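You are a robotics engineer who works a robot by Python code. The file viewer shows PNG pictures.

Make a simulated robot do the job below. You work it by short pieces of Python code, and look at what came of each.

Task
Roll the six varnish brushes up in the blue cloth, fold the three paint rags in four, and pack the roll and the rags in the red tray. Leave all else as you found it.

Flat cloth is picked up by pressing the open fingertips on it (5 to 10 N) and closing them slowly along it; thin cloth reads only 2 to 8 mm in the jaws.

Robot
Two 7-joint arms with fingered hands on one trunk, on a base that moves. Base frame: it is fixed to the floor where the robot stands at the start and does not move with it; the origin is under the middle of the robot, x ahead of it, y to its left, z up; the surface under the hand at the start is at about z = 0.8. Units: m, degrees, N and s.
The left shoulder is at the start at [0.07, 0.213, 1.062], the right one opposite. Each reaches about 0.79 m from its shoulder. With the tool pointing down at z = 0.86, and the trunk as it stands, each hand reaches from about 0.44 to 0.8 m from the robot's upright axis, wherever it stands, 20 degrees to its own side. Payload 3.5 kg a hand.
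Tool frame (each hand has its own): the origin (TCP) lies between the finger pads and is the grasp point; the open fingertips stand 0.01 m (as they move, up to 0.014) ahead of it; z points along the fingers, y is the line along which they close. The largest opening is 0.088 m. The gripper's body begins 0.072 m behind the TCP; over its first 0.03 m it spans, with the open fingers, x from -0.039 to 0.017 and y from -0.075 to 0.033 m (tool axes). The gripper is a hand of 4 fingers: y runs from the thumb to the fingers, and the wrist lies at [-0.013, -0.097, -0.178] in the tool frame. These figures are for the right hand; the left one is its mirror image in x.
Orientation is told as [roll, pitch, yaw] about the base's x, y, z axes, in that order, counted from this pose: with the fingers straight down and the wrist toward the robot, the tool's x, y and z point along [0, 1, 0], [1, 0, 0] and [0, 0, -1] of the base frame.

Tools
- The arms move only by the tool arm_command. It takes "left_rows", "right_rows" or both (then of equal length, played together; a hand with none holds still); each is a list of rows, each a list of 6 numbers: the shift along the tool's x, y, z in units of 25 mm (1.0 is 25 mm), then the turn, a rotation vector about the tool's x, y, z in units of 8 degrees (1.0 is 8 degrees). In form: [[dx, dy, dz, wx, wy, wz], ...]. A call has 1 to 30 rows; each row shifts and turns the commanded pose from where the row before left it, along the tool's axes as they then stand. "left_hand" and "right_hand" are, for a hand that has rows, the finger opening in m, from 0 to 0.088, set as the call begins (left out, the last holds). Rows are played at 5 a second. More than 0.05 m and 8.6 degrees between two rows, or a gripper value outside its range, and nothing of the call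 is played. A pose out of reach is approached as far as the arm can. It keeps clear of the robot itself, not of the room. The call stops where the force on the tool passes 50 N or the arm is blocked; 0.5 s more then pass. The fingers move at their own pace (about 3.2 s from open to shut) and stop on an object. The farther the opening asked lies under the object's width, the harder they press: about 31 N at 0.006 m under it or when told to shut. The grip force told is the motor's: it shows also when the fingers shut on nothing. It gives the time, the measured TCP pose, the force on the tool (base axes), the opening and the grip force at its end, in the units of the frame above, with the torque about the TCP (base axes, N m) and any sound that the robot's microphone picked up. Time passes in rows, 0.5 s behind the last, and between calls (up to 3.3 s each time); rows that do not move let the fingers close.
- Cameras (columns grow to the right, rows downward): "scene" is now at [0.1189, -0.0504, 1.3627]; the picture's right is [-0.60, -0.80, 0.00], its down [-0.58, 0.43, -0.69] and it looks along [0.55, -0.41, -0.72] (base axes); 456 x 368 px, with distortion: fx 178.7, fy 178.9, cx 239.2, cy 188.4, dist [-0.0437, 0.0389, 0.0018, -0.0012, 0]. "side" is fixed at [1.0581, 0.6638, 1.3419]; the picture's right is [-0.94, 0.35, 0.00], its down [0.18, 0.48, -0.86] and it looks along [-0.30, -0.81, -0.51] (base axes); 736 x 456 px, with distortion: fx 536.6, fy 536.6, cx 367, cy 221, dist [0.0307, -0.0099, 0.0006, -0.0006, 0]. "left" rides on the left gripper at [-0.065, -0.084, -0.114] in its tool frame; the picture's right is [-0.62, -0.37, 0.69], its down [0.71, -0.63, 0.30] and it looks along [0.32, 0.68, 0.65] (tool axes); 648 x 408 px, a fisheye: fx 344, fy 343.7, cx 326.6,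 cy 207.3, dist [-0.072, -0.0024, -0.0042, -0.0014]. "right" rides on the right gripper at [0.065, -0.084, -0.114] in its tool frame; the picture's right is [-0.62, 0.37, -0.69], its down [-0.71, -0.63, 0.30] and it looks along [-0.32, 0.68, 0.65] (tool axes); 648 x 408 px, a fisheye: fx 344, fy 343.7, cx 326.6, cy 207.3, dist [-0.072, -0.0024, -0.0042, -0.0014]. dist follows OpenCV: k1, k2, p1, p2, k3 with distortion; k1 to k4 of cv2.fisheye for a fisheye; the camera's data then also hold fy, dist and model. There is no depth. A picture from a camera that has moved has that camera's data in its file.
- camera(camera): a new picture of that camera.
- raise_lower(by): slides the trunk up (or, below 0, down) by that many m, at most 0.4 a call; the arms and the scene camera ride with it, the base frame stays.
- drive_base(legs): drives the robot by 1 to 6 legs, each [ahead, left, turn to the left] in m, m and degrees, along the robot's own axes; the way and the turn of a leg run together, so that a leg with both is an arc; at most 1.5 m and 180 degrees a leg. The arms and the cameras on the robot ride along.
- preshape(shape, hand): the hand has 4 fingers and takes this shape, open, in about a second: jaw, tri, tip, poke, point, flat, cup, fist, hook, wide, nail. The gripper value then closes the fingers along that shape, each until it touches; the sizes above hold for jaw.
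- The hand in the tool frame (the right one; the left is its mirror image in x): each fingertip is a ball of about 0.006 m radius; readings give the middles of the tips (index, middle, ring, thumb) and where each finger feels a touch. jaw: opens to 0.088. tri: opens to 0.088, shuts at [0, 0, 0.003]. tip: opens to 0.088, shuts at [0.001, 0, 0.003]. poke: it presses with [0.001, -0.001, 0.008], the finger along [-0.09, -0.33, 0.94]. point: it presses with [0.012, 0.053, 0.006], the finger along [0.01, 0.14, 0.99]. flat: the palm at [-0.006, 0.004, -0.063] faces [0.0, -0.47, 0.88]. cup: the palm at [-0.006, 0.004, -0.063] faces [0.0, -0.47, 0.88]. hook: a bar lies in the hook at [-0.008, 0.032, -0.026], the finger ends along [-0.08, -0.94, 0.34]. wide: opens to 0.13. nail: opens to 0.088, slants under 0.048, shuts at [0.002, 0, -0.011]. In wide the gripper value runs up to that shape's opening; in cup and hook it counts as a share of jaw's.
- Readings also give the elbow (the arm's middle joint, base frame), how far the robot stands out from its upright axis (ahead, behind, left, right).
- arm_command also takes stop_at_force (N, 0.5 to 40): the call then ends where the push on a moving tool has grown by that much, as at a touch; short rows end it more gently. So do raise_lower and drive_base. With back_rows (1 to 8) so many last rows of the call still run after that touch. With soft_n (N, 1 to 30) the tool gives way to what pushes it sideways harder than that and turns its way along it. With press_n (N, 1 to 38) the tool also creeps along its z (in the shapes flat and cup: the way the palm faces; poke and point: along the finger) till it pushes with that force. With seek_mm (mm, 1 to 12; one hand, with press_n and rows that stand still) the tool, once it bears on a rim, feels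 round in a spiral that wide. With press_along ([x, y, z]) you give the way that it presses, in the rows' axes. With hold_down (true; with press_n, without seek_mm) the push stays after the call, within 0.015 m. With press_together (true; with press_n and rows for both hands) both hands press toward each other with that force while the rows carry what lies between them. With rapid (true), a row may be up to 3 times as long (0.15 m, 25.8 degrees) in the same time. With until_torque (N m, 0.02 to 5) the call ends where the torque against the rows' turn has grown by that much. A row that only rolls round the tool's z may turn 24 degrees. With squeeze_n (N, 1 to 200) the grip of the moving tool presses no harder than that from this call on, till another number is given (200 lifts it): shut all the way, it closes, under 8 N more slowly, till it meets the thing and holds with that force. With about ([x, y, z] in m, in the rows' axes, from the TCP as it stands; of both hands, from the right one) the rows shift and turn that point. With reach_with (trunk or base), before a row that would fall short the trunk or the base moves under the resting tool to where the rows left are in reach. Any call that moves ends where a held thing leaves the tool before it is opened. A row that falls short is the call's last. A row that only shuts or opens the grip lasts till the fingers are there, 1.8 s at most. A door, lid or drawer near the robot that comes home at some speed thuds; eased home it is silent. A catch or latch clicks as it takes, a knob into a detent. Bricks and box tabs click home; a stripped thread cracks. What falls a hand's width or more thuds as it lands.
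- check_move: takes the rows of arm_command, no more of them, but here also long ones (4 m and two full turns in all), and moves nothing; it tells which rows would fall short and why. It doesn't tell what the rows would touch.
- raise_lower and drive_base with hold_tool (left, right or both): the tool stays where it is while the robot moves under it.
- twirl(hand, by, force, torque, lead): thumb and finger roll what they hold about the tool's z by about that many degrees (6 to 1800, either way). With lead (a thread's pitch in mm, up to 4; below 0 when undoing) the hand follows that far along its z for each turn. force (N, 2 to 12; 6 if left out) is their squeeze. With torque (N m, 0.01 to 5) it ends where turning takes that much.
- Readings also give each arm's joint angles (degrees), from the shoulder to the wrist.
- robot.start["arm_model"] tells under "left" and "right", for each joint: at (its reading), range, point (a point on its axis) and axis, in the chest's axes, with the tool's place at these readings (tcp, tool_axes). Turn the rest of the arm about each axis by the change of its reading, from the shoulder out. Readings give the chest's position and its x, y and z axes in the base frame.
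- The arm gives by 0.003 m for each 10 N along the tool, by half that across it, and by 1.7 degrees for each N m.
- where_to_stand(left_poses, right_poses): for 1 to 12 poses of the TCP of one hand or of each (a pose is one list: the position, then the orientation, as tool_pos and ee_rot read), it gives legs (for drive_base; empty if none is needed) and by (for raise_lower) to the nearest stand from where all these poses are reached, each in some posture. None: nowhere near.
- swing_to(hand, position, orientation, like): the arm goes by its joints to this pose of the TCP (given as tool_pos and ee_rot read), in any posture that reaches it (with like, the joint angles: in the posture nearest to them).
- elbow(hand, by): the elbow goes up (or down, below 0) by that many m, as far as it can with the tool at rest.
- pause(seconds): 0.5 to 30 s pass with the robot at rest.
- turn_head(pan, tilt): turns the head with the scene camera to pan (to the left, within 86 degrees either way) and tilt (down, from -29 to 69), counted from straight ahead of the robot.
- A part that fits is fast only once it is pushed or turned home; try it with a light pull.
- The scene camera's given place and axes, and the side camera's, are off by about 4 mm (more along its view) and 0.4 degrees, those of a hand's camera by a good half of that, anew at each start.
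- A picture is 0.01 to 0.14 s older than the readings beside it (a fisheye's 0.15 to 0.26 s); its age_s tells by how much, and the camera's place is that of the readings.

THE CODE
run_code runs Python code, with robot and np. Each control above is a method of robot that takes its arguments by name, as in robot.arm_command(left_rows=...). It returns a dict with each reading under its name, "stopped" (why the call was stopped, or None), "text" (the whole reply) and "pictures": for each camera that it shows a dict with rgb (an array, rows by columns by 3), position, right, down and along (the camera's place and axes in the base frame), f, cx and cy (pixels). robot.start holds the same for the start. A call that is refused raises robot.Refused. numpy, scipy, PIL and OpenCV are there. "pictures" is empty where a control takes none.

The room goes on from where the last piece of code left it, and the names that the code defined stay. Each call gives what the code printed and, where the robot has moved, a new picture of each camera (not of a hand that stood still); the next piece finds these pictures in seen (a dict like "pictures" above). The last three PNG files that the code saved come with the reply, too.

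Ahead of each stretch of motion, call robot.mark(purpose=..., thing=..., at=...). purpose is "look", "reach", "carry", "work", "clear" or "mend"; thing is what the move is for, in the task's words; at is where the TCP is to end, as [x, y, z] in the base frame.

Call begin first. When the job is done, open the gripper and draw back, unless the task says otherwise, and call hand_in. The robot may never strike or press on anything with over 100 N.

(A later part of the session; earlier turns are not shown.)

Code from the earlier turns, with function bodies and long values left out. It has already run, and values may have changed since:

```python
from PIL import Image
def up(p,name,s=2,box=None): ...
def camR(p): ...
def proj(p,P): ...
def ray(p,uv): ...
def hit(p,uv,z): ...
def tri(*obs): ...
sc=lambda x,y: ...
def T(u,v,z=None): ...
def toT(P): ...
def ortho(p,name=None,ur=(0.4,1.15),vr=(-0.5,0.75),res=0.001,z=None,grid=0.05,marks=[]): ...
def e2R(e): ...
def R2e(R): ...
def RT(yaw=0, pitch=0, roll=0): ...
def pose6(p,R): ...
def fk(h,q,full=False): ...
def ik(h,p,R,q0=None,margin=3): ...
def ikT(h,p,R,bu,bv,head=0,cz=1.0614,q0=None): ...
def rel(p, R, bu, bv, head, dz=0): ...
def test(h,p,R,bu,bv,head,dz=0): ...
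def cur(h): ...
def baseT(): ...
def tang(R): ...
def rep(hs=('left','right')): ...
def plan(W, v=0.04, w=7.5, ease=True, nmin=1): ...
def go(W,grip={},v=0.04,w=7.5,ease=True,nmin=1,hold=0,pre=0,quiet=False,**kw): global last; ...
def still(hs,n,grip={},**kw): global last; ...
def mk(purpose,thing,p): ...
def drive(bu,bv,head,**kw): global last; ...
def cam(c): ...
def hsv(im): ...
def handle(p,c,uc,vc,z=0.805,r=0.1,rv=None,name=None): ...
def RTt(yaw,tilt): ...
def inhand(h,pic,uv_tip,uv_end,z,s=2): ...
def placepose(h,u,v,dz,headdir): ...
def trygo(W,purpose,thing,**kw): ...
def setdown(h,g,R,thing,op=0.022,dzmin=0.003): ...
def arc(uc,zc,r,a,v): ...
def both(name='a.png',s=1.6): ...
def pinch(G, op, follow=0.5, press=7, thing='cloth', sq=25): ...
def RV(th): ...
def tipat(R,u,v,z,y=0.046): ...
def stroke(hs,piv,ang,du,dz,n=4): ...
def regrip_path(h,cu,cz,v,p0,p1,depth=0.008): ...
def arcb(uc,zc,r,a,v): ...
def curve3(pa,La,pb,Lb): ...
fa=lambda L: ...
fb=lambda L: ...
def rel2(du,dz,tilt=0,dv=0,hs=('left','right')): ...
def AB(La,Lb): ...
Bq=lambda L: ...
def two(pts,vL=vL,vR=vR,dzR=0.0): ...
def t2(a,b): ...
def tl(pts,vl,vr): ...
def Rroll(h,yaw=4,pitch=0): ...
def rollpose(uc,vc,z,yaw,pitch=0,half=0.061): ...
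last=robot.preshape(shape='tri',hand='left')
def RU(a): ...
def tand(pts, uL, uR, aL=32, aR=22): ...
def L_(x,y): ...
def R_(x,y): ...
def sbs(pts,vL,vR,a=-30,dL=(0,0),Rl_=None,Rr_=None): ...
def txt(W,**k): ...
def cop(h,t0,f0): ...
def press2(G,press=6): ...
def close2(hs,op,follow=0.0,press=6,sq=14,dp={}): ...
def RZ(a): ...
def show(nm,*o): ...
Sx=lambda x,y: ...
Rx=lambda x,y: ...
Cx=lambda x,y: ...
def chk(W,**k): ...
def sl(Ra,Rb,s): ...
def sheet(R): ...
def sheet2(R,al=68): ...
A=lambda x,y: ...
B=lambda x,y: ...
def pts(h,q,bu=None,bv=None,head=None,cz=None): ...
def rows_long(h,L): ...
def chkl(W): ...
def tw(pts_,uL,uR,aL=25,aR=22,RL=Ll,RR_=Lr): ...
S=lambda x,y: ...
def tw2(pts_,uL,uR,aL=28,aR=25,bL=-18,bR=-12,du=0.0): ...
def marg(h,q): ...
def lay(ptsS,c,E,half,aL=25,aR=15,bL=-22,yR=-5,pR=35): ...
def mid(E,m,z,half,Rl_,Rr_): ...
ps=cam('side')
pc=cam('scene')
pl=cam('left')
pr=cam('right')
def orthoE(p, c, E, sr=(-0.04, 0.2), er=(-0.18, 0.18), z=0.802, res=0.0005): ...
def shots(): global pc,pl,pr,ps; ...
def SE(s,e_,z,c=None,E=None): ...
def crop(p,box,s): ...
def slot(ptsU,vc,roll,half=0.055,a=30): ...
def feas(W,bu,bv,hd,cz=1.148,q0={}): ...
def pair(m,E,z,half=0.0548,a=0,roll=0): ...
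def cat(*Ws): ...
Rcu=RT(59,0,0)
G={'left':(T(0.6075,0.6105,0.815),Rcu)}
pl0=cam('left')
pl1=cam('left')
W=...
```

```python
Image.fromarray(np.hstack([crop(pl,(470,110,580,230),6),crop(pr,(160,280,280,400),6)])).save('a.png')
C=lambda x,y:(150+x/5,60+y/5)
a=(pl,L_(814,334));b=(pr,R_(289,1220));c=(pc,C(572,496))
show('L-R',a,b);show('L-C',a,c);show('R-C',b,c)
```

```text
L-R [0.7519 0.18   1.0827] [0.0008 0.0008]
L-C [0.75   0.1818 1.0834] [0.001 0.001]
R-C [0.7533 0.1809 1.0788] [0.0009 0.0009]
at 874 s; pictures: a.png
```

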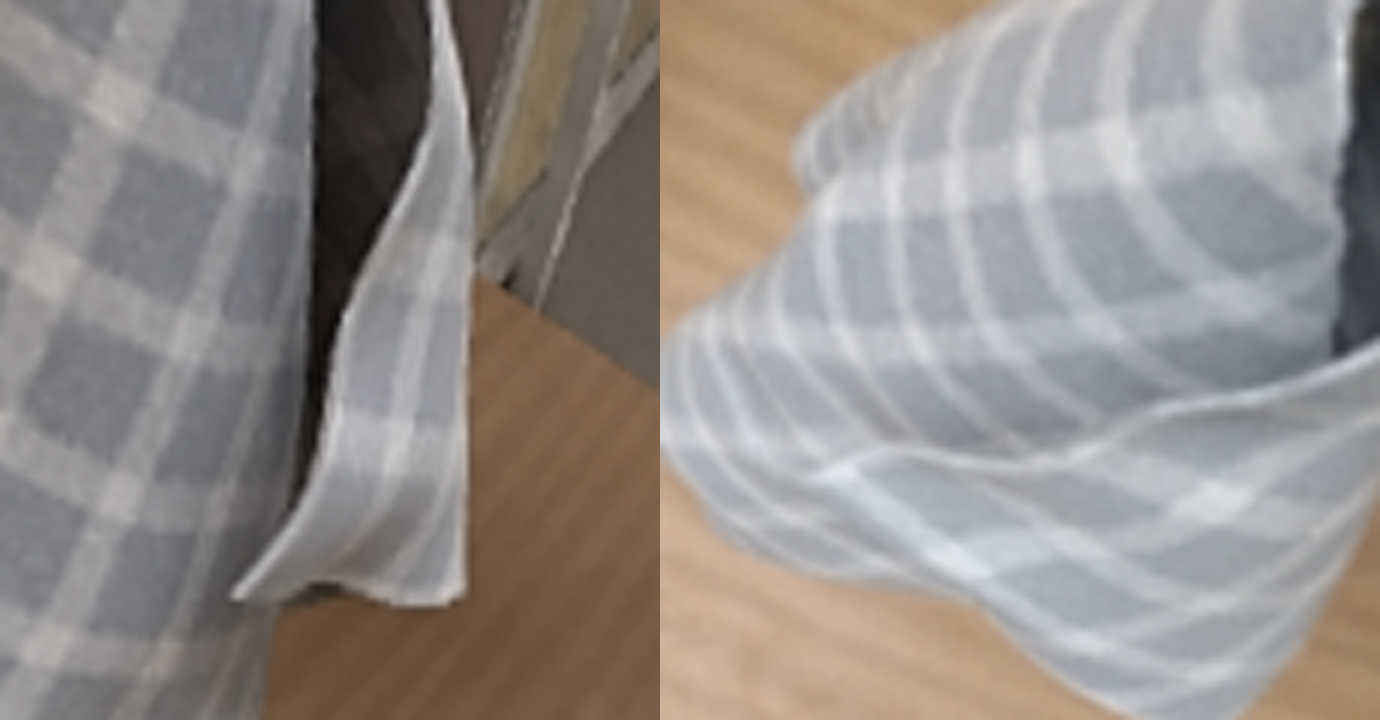

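```python
A=lambda x,y:(470+x/6,110+y/6);B=lambda x,y:(160+(x-660)/6,280+y/6)
show('tip',(pl,A(232,598)),(pr,B(812,478)));show('tip3',(pl,A(232,598)),(pr,B(812,478)),c)
print('up edge');print(curve3(pl,[A(270,548),A(305,490),A(330,400),A(342,320),A(385,220),A(428,130)],pr,[B(812,478),B(880,452),B(960,455),B(1040,465),B(1100,447),B(1160,408),B(1270,385),B(1380,345)]))
print('side edge');print(curve3(pl,[A(280,600),A(320,585),A(390,603),A(440,603),A(465,595)],pr,[B(812,478),B(880,535),B(965,595),B(1040,660),B(1130,722),B(1200,740)]))
print('side edge scene');print(curve3(pl,[A(280,600),A(320,585),A(390,603),A(440,603),A(465,595)],pc,[C(572,496),C(600,515),C(635,540),C(670,562),C(700,574)]))
```

```text
tip [0.7514 0.1755 1.078 ] [0.0008 0.0008]
tip3 [0.7508 0.1789 1.0811] [0.0004 0.0034 0.0032]
up edge
[[0.75   0.1752 1.0874 0.0001]
 [0.7479 0.1765 1.0983 0.    ]
 [0.7492 0.1741 1.1088 0.0001]
 [0.7516 0.1703 1.1161 0.    ]
 [0.7503 0.1693 1.1294 0.    ]
 [0.7478 0.1712 1.1426 0.    ]]
side edge
[[0.7483 0.1678 1.0751 0.0001]
 [0.7459 0.1604 1.0744 0.0001]
 [0.74   0.1411 1.0624 0.    ]
 [0.7355 0.126  1.0552 0.0001]
 [0.735  0.111  1.047  0.0002]]
side edge scene
[[0.7444 0.1827 1.0881 0.0002]
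 [0.7402 0.183  1.093  0.0007]
 [0.7355 0.1653 1.0826 0.    ]
 [0.7306 0.1584 1.0814 0.    ]
 [0.7272 0.1648 1.0897 0.    ]]
at 874 s; pictures: none, as the robot has not moved
```

```python
Rg2=RT(8,0,-55)
gp=T(0.7477,0.1645,1.088)-Rg2@[0,0.004,0.003]
W={'left':[(gp-Rg2@[0,0,0.065],Rg2),(gp-Rg2@[0,0,0.022],Rg2)]}
if trygo(W,'reach','gray paint rag',v=np.array([0.03,0.015]),grip={'left':0.028},hold=1):
    shots();both();up(ps,'b.png',8,(320,50,420,150))
```

```text
L t 875.8 uvz [0.741  0.1841 1.1021] ypr [  7.8  -0.1 -55.1] F [-0.8, 1.5, -1.1] gap 0.0278 grip 0.2 q [125, 38, 73, 130, 37, 27, 27] {}
at 876 s; pictures: scene, left, side, a.png, b.png
```

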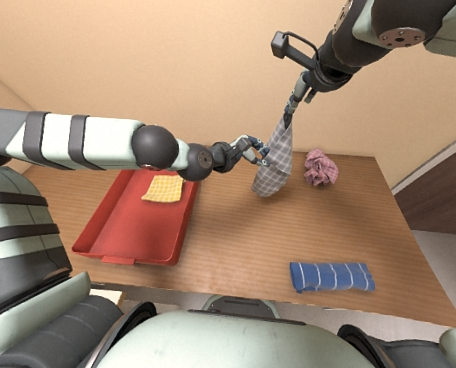

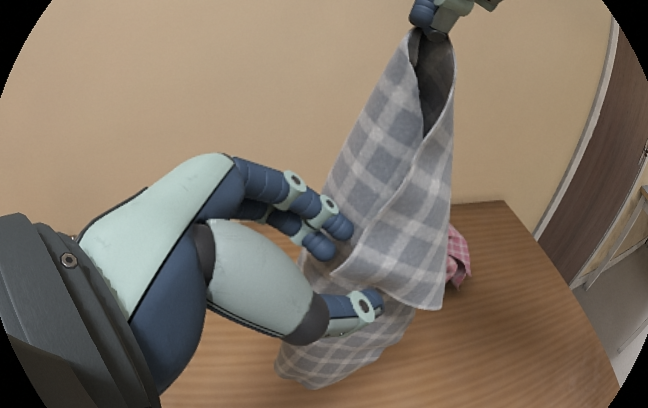

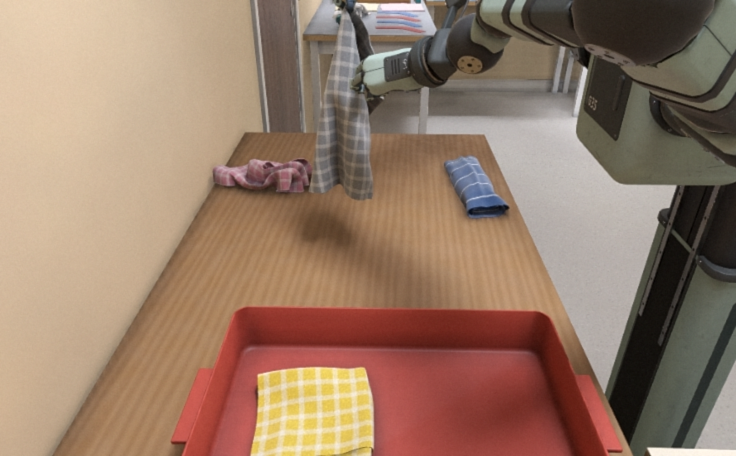

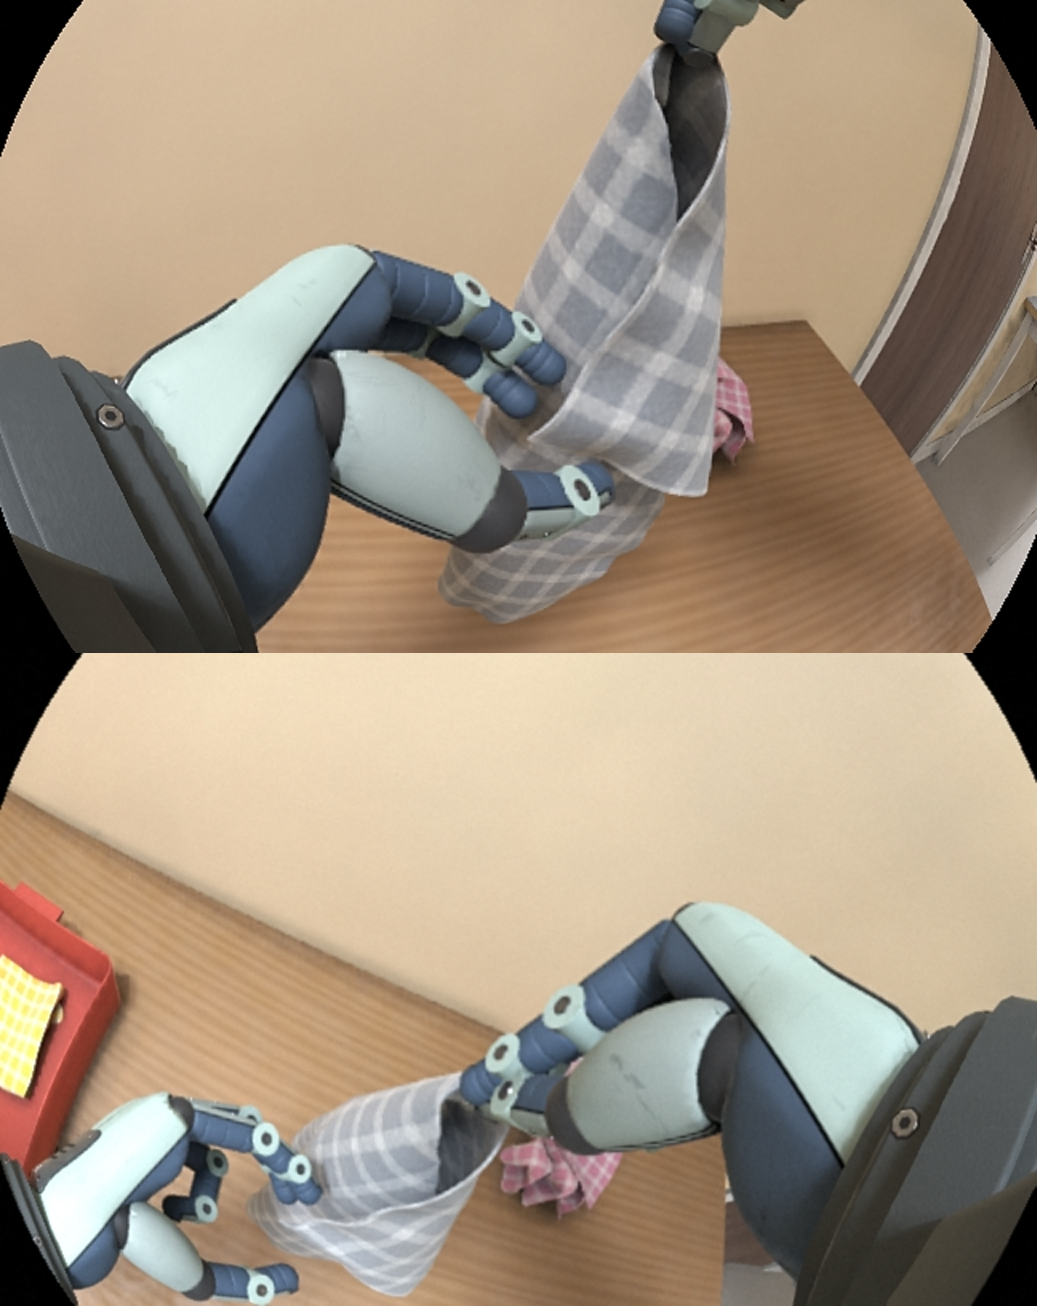

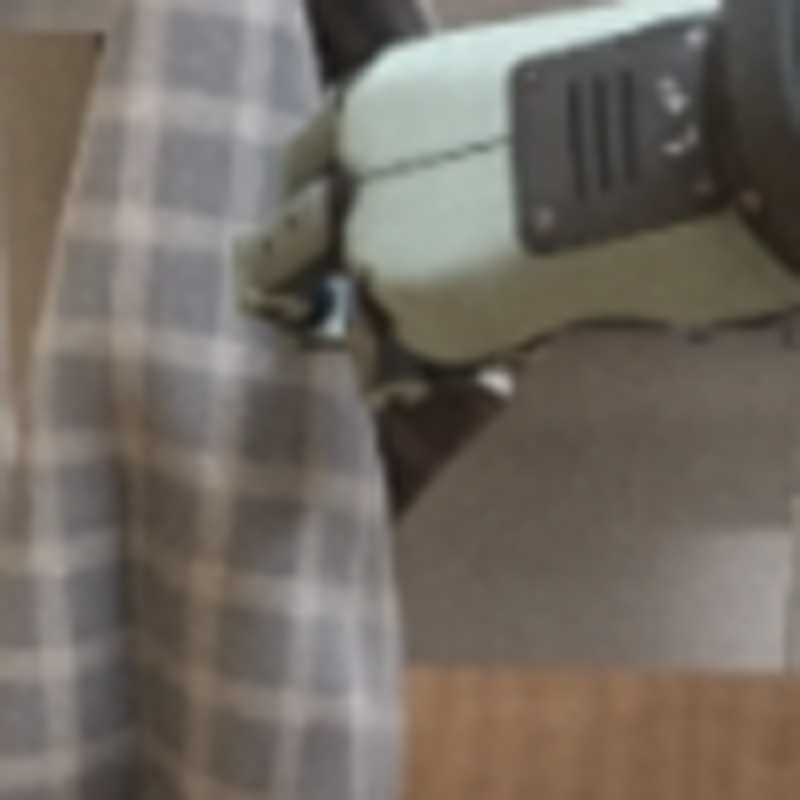

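```python
Image.fromarray(np.hstack([crop(pl,(290,200,410,320),6),crop(pr,(140,290,260,408),6.1)[:720]])).save('a.png')
p,R=cur('left')
X=show('tip',(pl,L_(529,438)),(pr,B(812,478)));print(R.T@(X-p))
```

```text
tip [0.7525 0.1799 1.0813] [0.0054 0.0054]
[0.0138 0.0109 0.0166]
at 876 s; pictures: a.png
```

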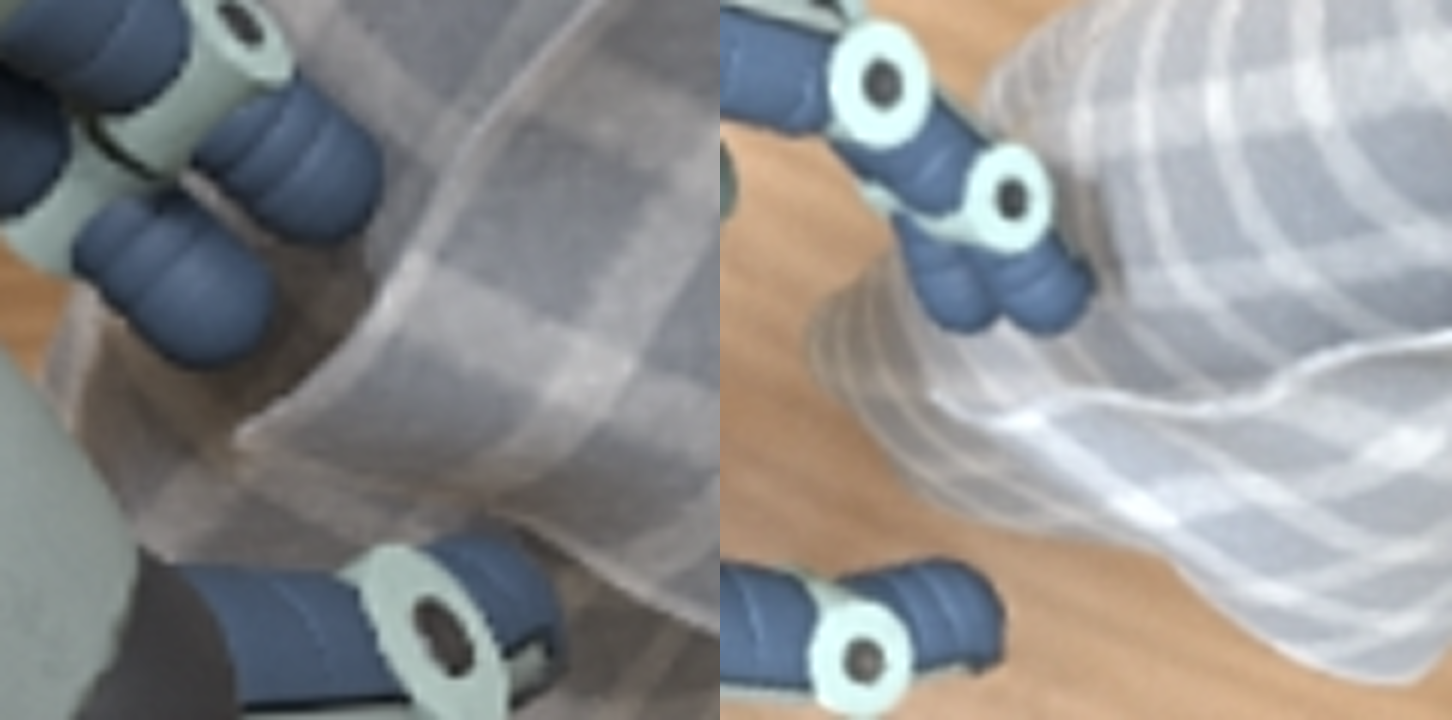

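```python
A=lambda x,y:(290+x/6,200+y/6);B=lambda x,y:(140+(x-720)/6.1,290+y/6.1)
X=show('tip',(pl,A(236,438)),(pr,B(932,398)));print(R.T@(X-p))
for nm,La,Lb in [('up',[A(330,375),A(410,265),A(470,140),A(600,0)],[B(932,398),B(985,422),B(1040,405),B(1090,392),B(1200,408),B(1280,385),B(1340,355),B(1452,335)]),('side',[A(350,475),A(500,505),A(620,570),A(715,625)],[B(932,398),B(960,425),B(1060,490),B(1160,555),B(1250,625),B(1330,675),B(1400,685)])]:
    o=curve3(pl,La,pr,Lb);print(nm)
    for r in o: print(R.T@(T(*r[:3])-p),r[3].round(4))
```

```text
tip [0.7506 0.1853 1.0863] [0.0019 0.0019]
[0.0129 0.0097 0.0091]
up
[0.0018 0.0068 0.0057] 0.0
[-0.0118  0.0042  0.0001] 0.0001
[-0.0229  0.0048 -0.0043] 0.0
[-0.0359  0.0077 -0.0009] 0.0001
side
[0.0107 0.0059 0.0161] 0.0003
[0.0065 0.0013 0.0296] 0.0001
[ 0.0077 -0.0028  0.0472] 0.0
[ 0.0083 -0.0076  0.0609] 0.0002
at 876 s; pictures: none, as the robot has not moved
```

```python
p,R=cur('left')
mk('reach','gray paint rag',p+R@[-0.003,0,0.015]);go({'left':[(p+R@[-0.003,0.0,0.015],R)]},v=0.007,hold=1)
pl0=cam('left');pr0=cam('right')
still(['left'],8,grip={'left':0},squeeze_n=14)
shots()
Image.fromarray(np.vstack([np.hstack([crop(a_,(290,200,410,320),5),crop(b_,(140,288,260,408),5)]) for a_,b_ in ((pl0,pr0),(pl,pr))])).save('a.png');print(last['left_fingertips'])
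```

```text
L t 877.2 uvz [0.7426 0.1701 1.0957] ypr [  7.8  -0.1 -55.1] F [-0.8, 1.2, -1.2] gap 0.0278 grip 0.0 q [124, 34, 72, 128, 37, 28, 28] {}
L t 880.7 uvz [0.7426 0.1703 1.0961] ypr [  7.8  -0.1 -55.1] F [-0.2, 0.8, -0.5] gap 0.0 grip 14.3 q [124, 34, 72, 128, 37, 28, 28] {}
[[-0.0046, 0.001, 0.0027], [0.0073, 0.0, 0.0035], [0.02, -0.0036, -0.0549], [0.0022, -0.0076, 0.0041]]
at 881 s; pictures: scene, left, side, a.png
```

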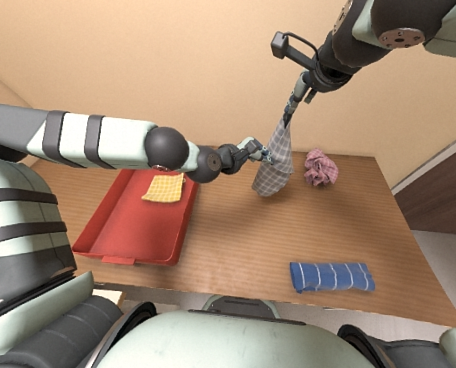

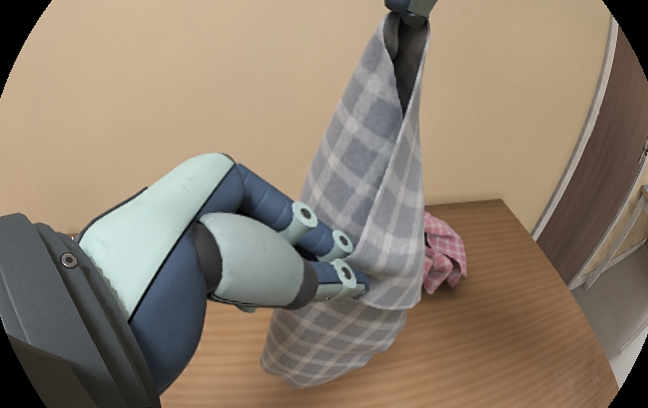

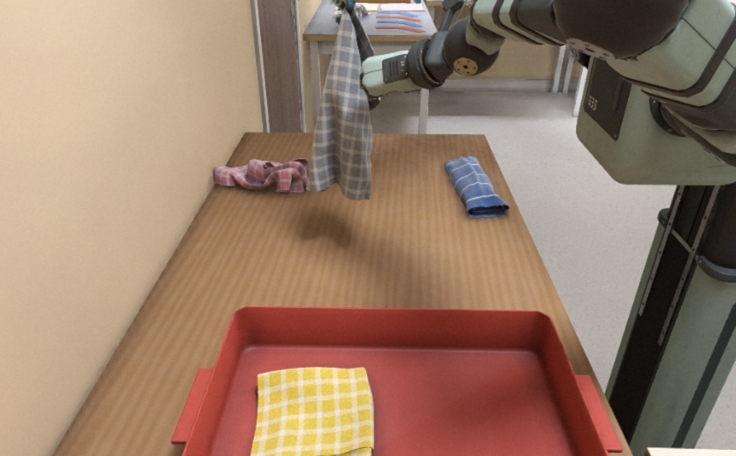

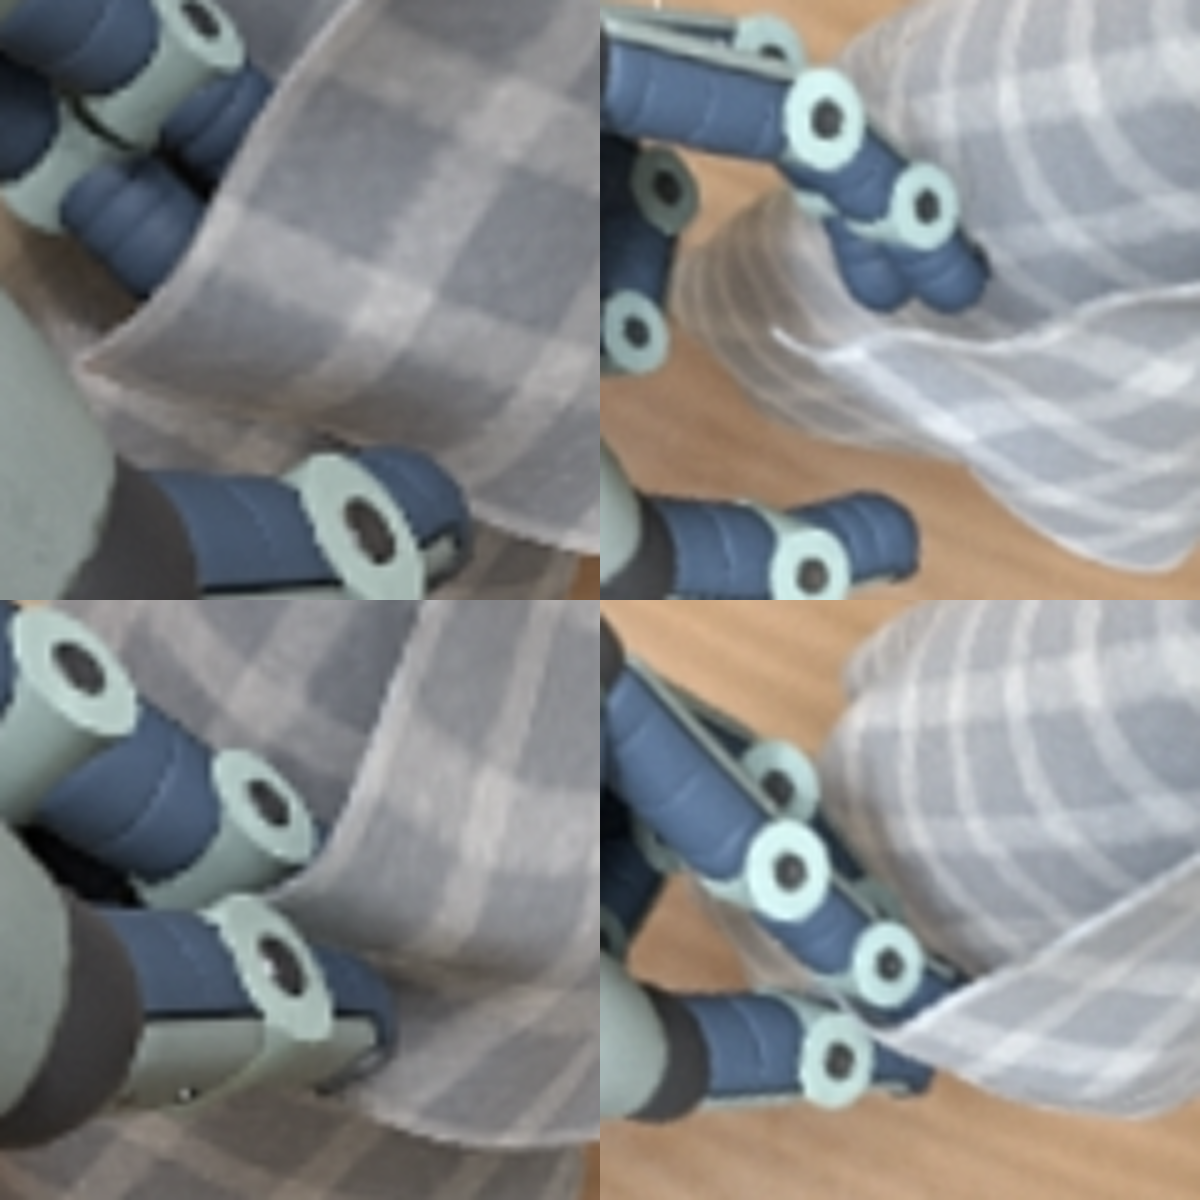

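```python
W={'left':[(T(0.735,0.225,1.14),RT(-10,0,-30)),(T(0.715,0.24,1.19),RT(-40,-5,-5)),(T(0.70,0.235,1.22),RT(-65,-15,15))],
   'right':[(T(0.765,0.125,1.19),RT(5,0,15)),(T(0.725,0.125,1.165),RT(25,5,15)),(T(0.685,0.145,1.14),RT(45,15,20))]}
print([np.linalg.norm(a[0]-b[0]).round(3) for a,b in zip(W['left'],W['right'])],np.linalg.norm(cur('left')[0]-cur('right')[0]))
print(txt(W,v=0.02))
if trygo(W,'work','gray paint rag',v=0.02,hold=2):
    robot.pause(seconds=2)
    shots();both();up(ps,'b.png',3.5,(280,0,560,280));up(pc,'c.png',5,(150,80,350,280))
```

```text
[np.float64(0.116), np.float64(0.118), np.float64(0.121)] 0.12612279730484888
15 rows: every row is in reach
L t 884.9 uvz [0.6982 0.2318 1.2183] ypr [-65.2 -15.3  15. ] F [-4.6, -7.5, -7.9] gap 0.0 grip 13.5 q [159, 13, 63, 92, 52, -48, -68] {}
R t 884.9 uvz [0.6849 0.1455 1.1447] ypr [44.6 15.7 20.3] F [4.1, 7.4, 7.1] gap 0.0 grip 14.2 q [145, 57, 61, 126, 28, -19, -38] {}
at 888 s; pictures: scene, right, left, side, a.png, b.png, c.png
```

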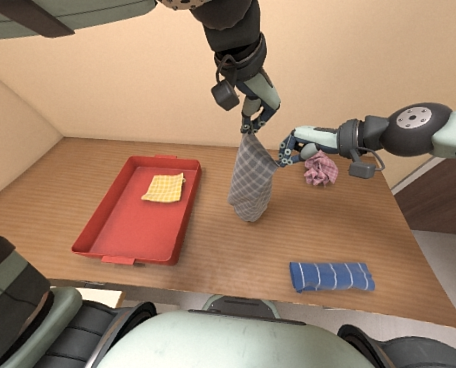

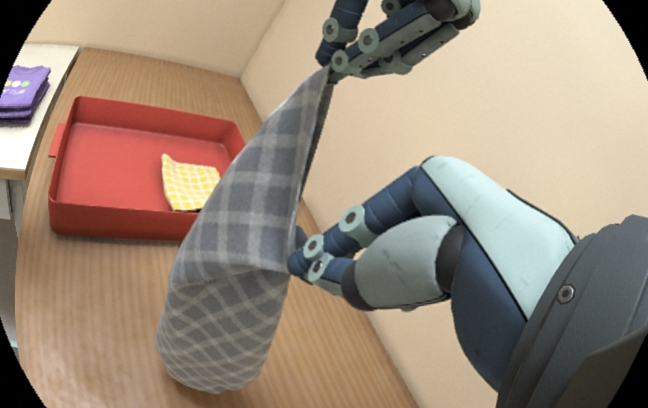

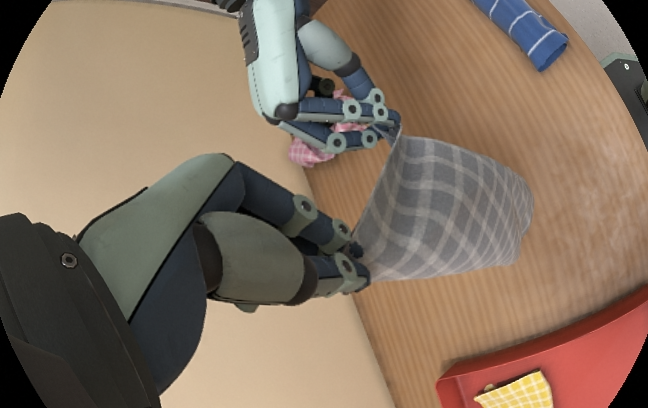

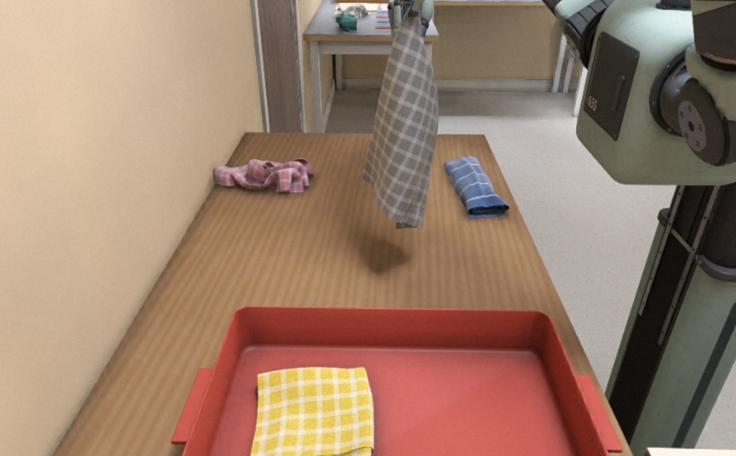

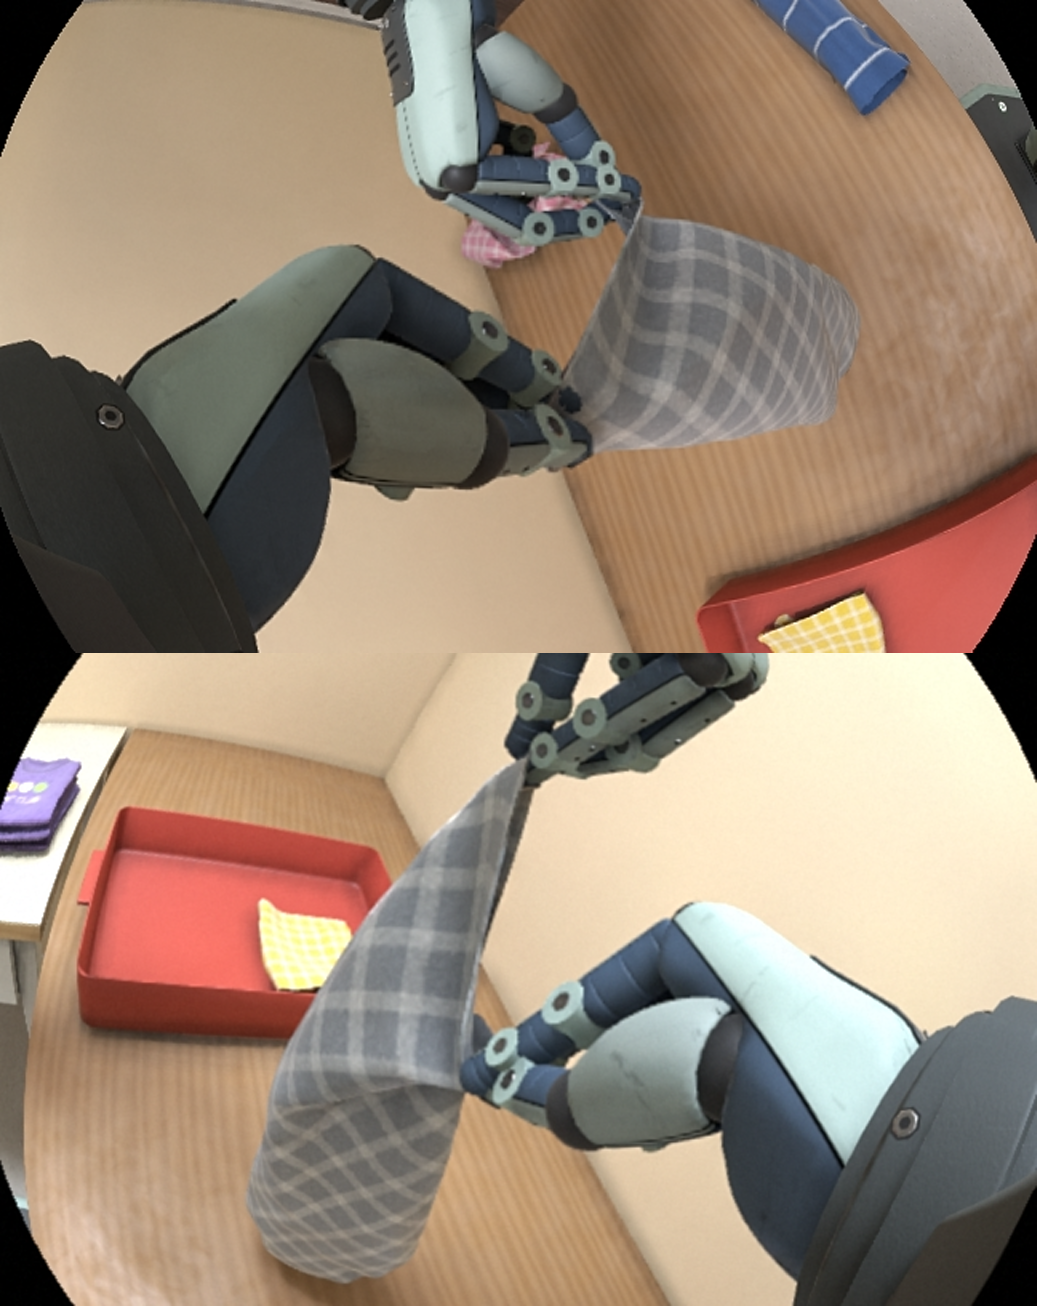

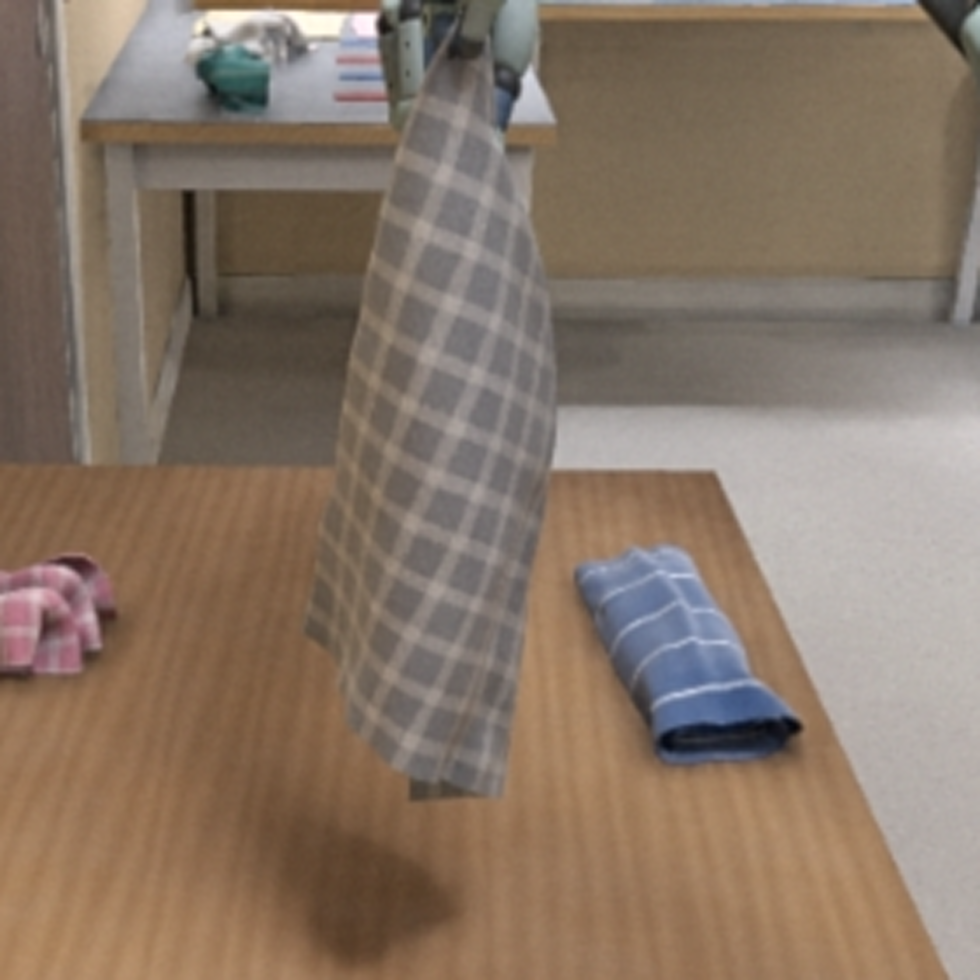

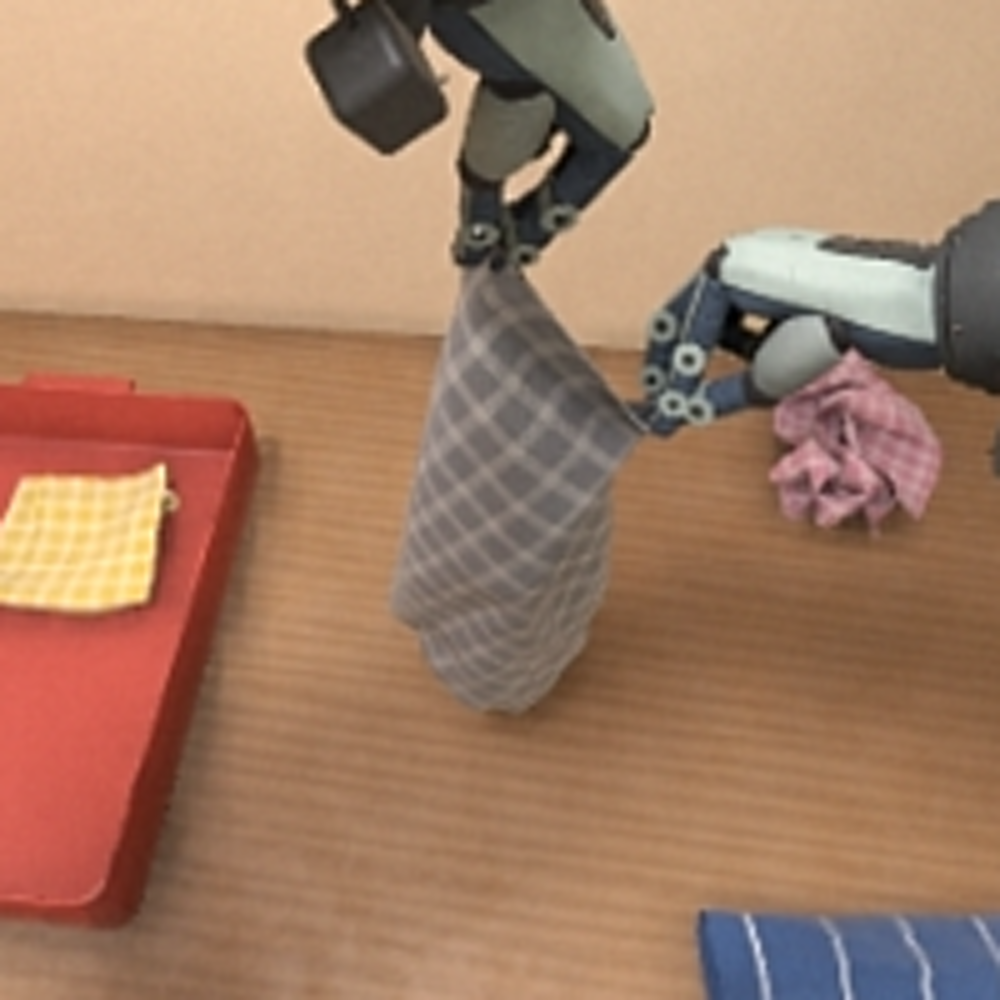

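```python
pR,RR0=cur('right')
W={'right':[(pR+T(0.002,0.008,0.006),RR0),(T(0.70,0.10,1.15),RT(55,12,18)),(T(0.80,0.11,1.06),RT(100,5,15))]}
vv=np.array([0.003,0.025,0.03])
print(txt(W,v=vv))
if trygo(W,'clear','gray paint rag',v=vv,grip={'right':0.034},ease=False,hold=2):
    robot.pause(seconds=3)
    shots();both();up(ps,'b.png',3.5,(280,0,560,280));up(pc,'c.png',5,(150,80,350,280))
```

```text
12 rows: every row is in reach
R t 893.7 uvz [0.799  0.1086 1.0552] ypr [100.    4.2  15.3] F [0.5, 1.5, 0.2] gap 0.0352 grip 0.0 q [122, 20, 42, 63, 13, -82, -92] {}
at 897 s; pictures: scene, right, side, a.png, b.png, c.png
```

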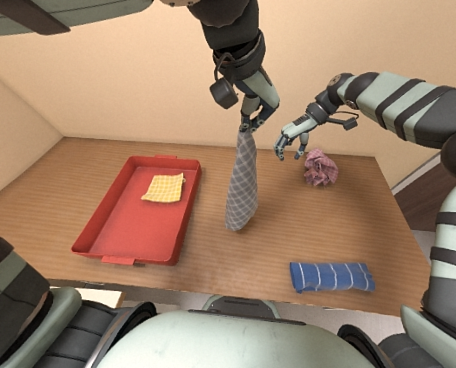

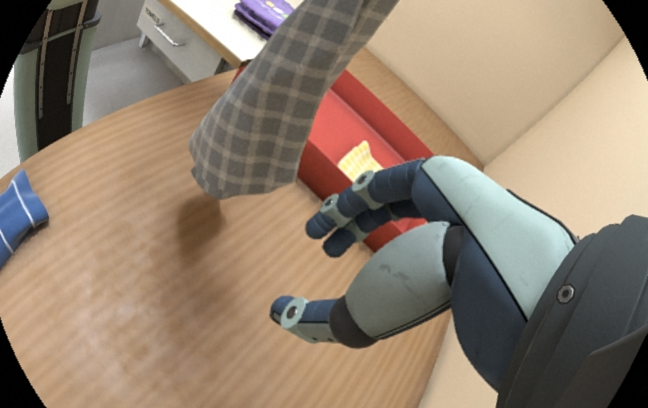

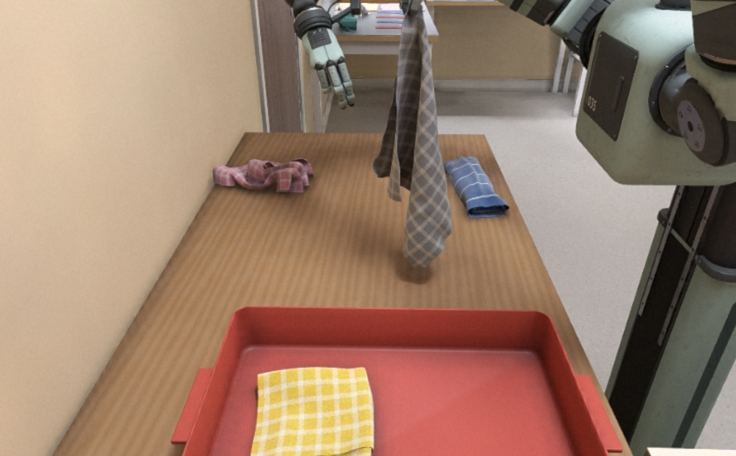

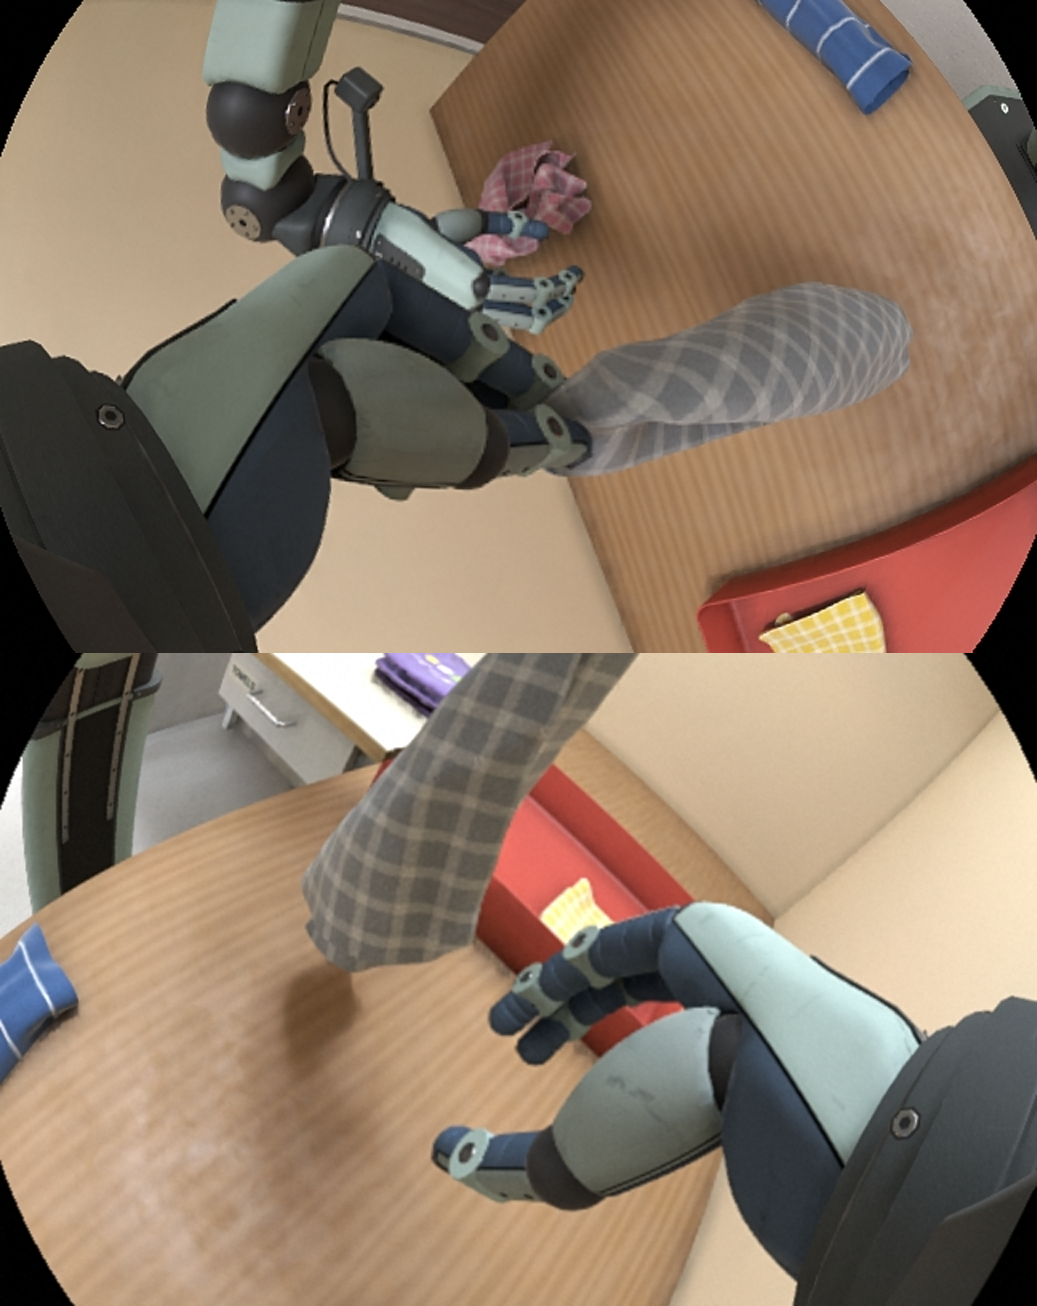

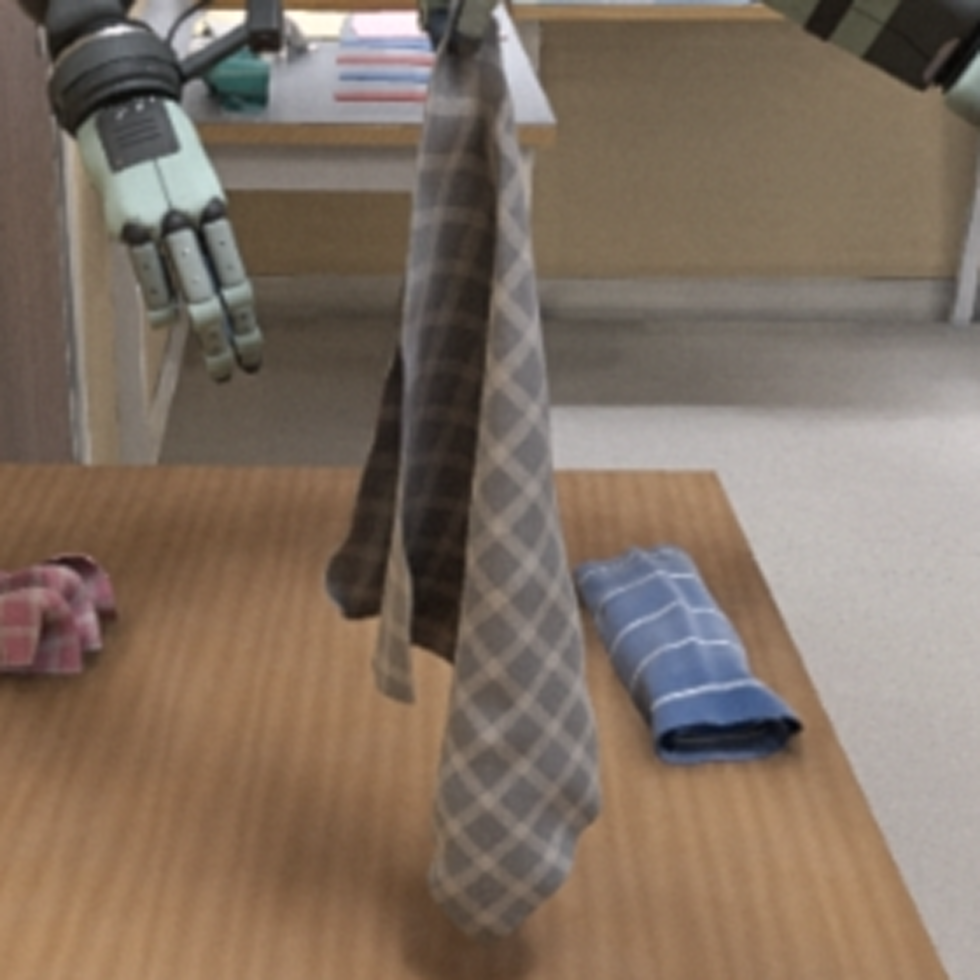

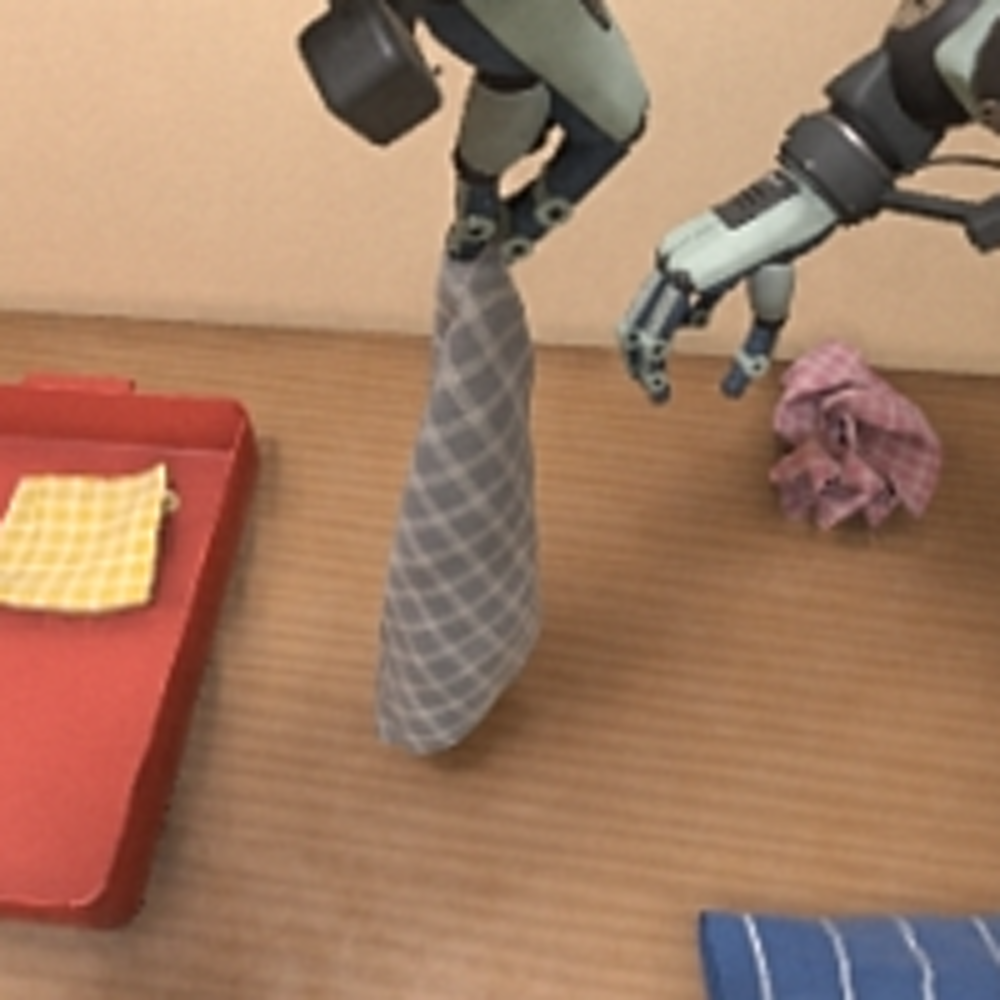

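```python
Image.fromarray(np.hstack([crop(pr,(200,60,380,240),4),crop(ps,(355,120,445,210),8)])).save('a.png')
for q in [(373.2,166),(374,170),(378,176),(397.5,200.5)]:
    show(str(q),(pr,R_(475,942)),(ps,q))
```

```text
(373.2, 166) [0.7507 0.2259 0.9841] [0.0018 0.0018]
(374, 170) [0.7496 0.231  0.9795] [0.0021 0.0021]
(378, 176) [0.7458 0.239  0.9725] [0.0047 0.0047]
(397.5, 200.5) [0.7282 0.2717 0.9447] [0.0179 0.0179]
at 897 s; pictures: a.png
```

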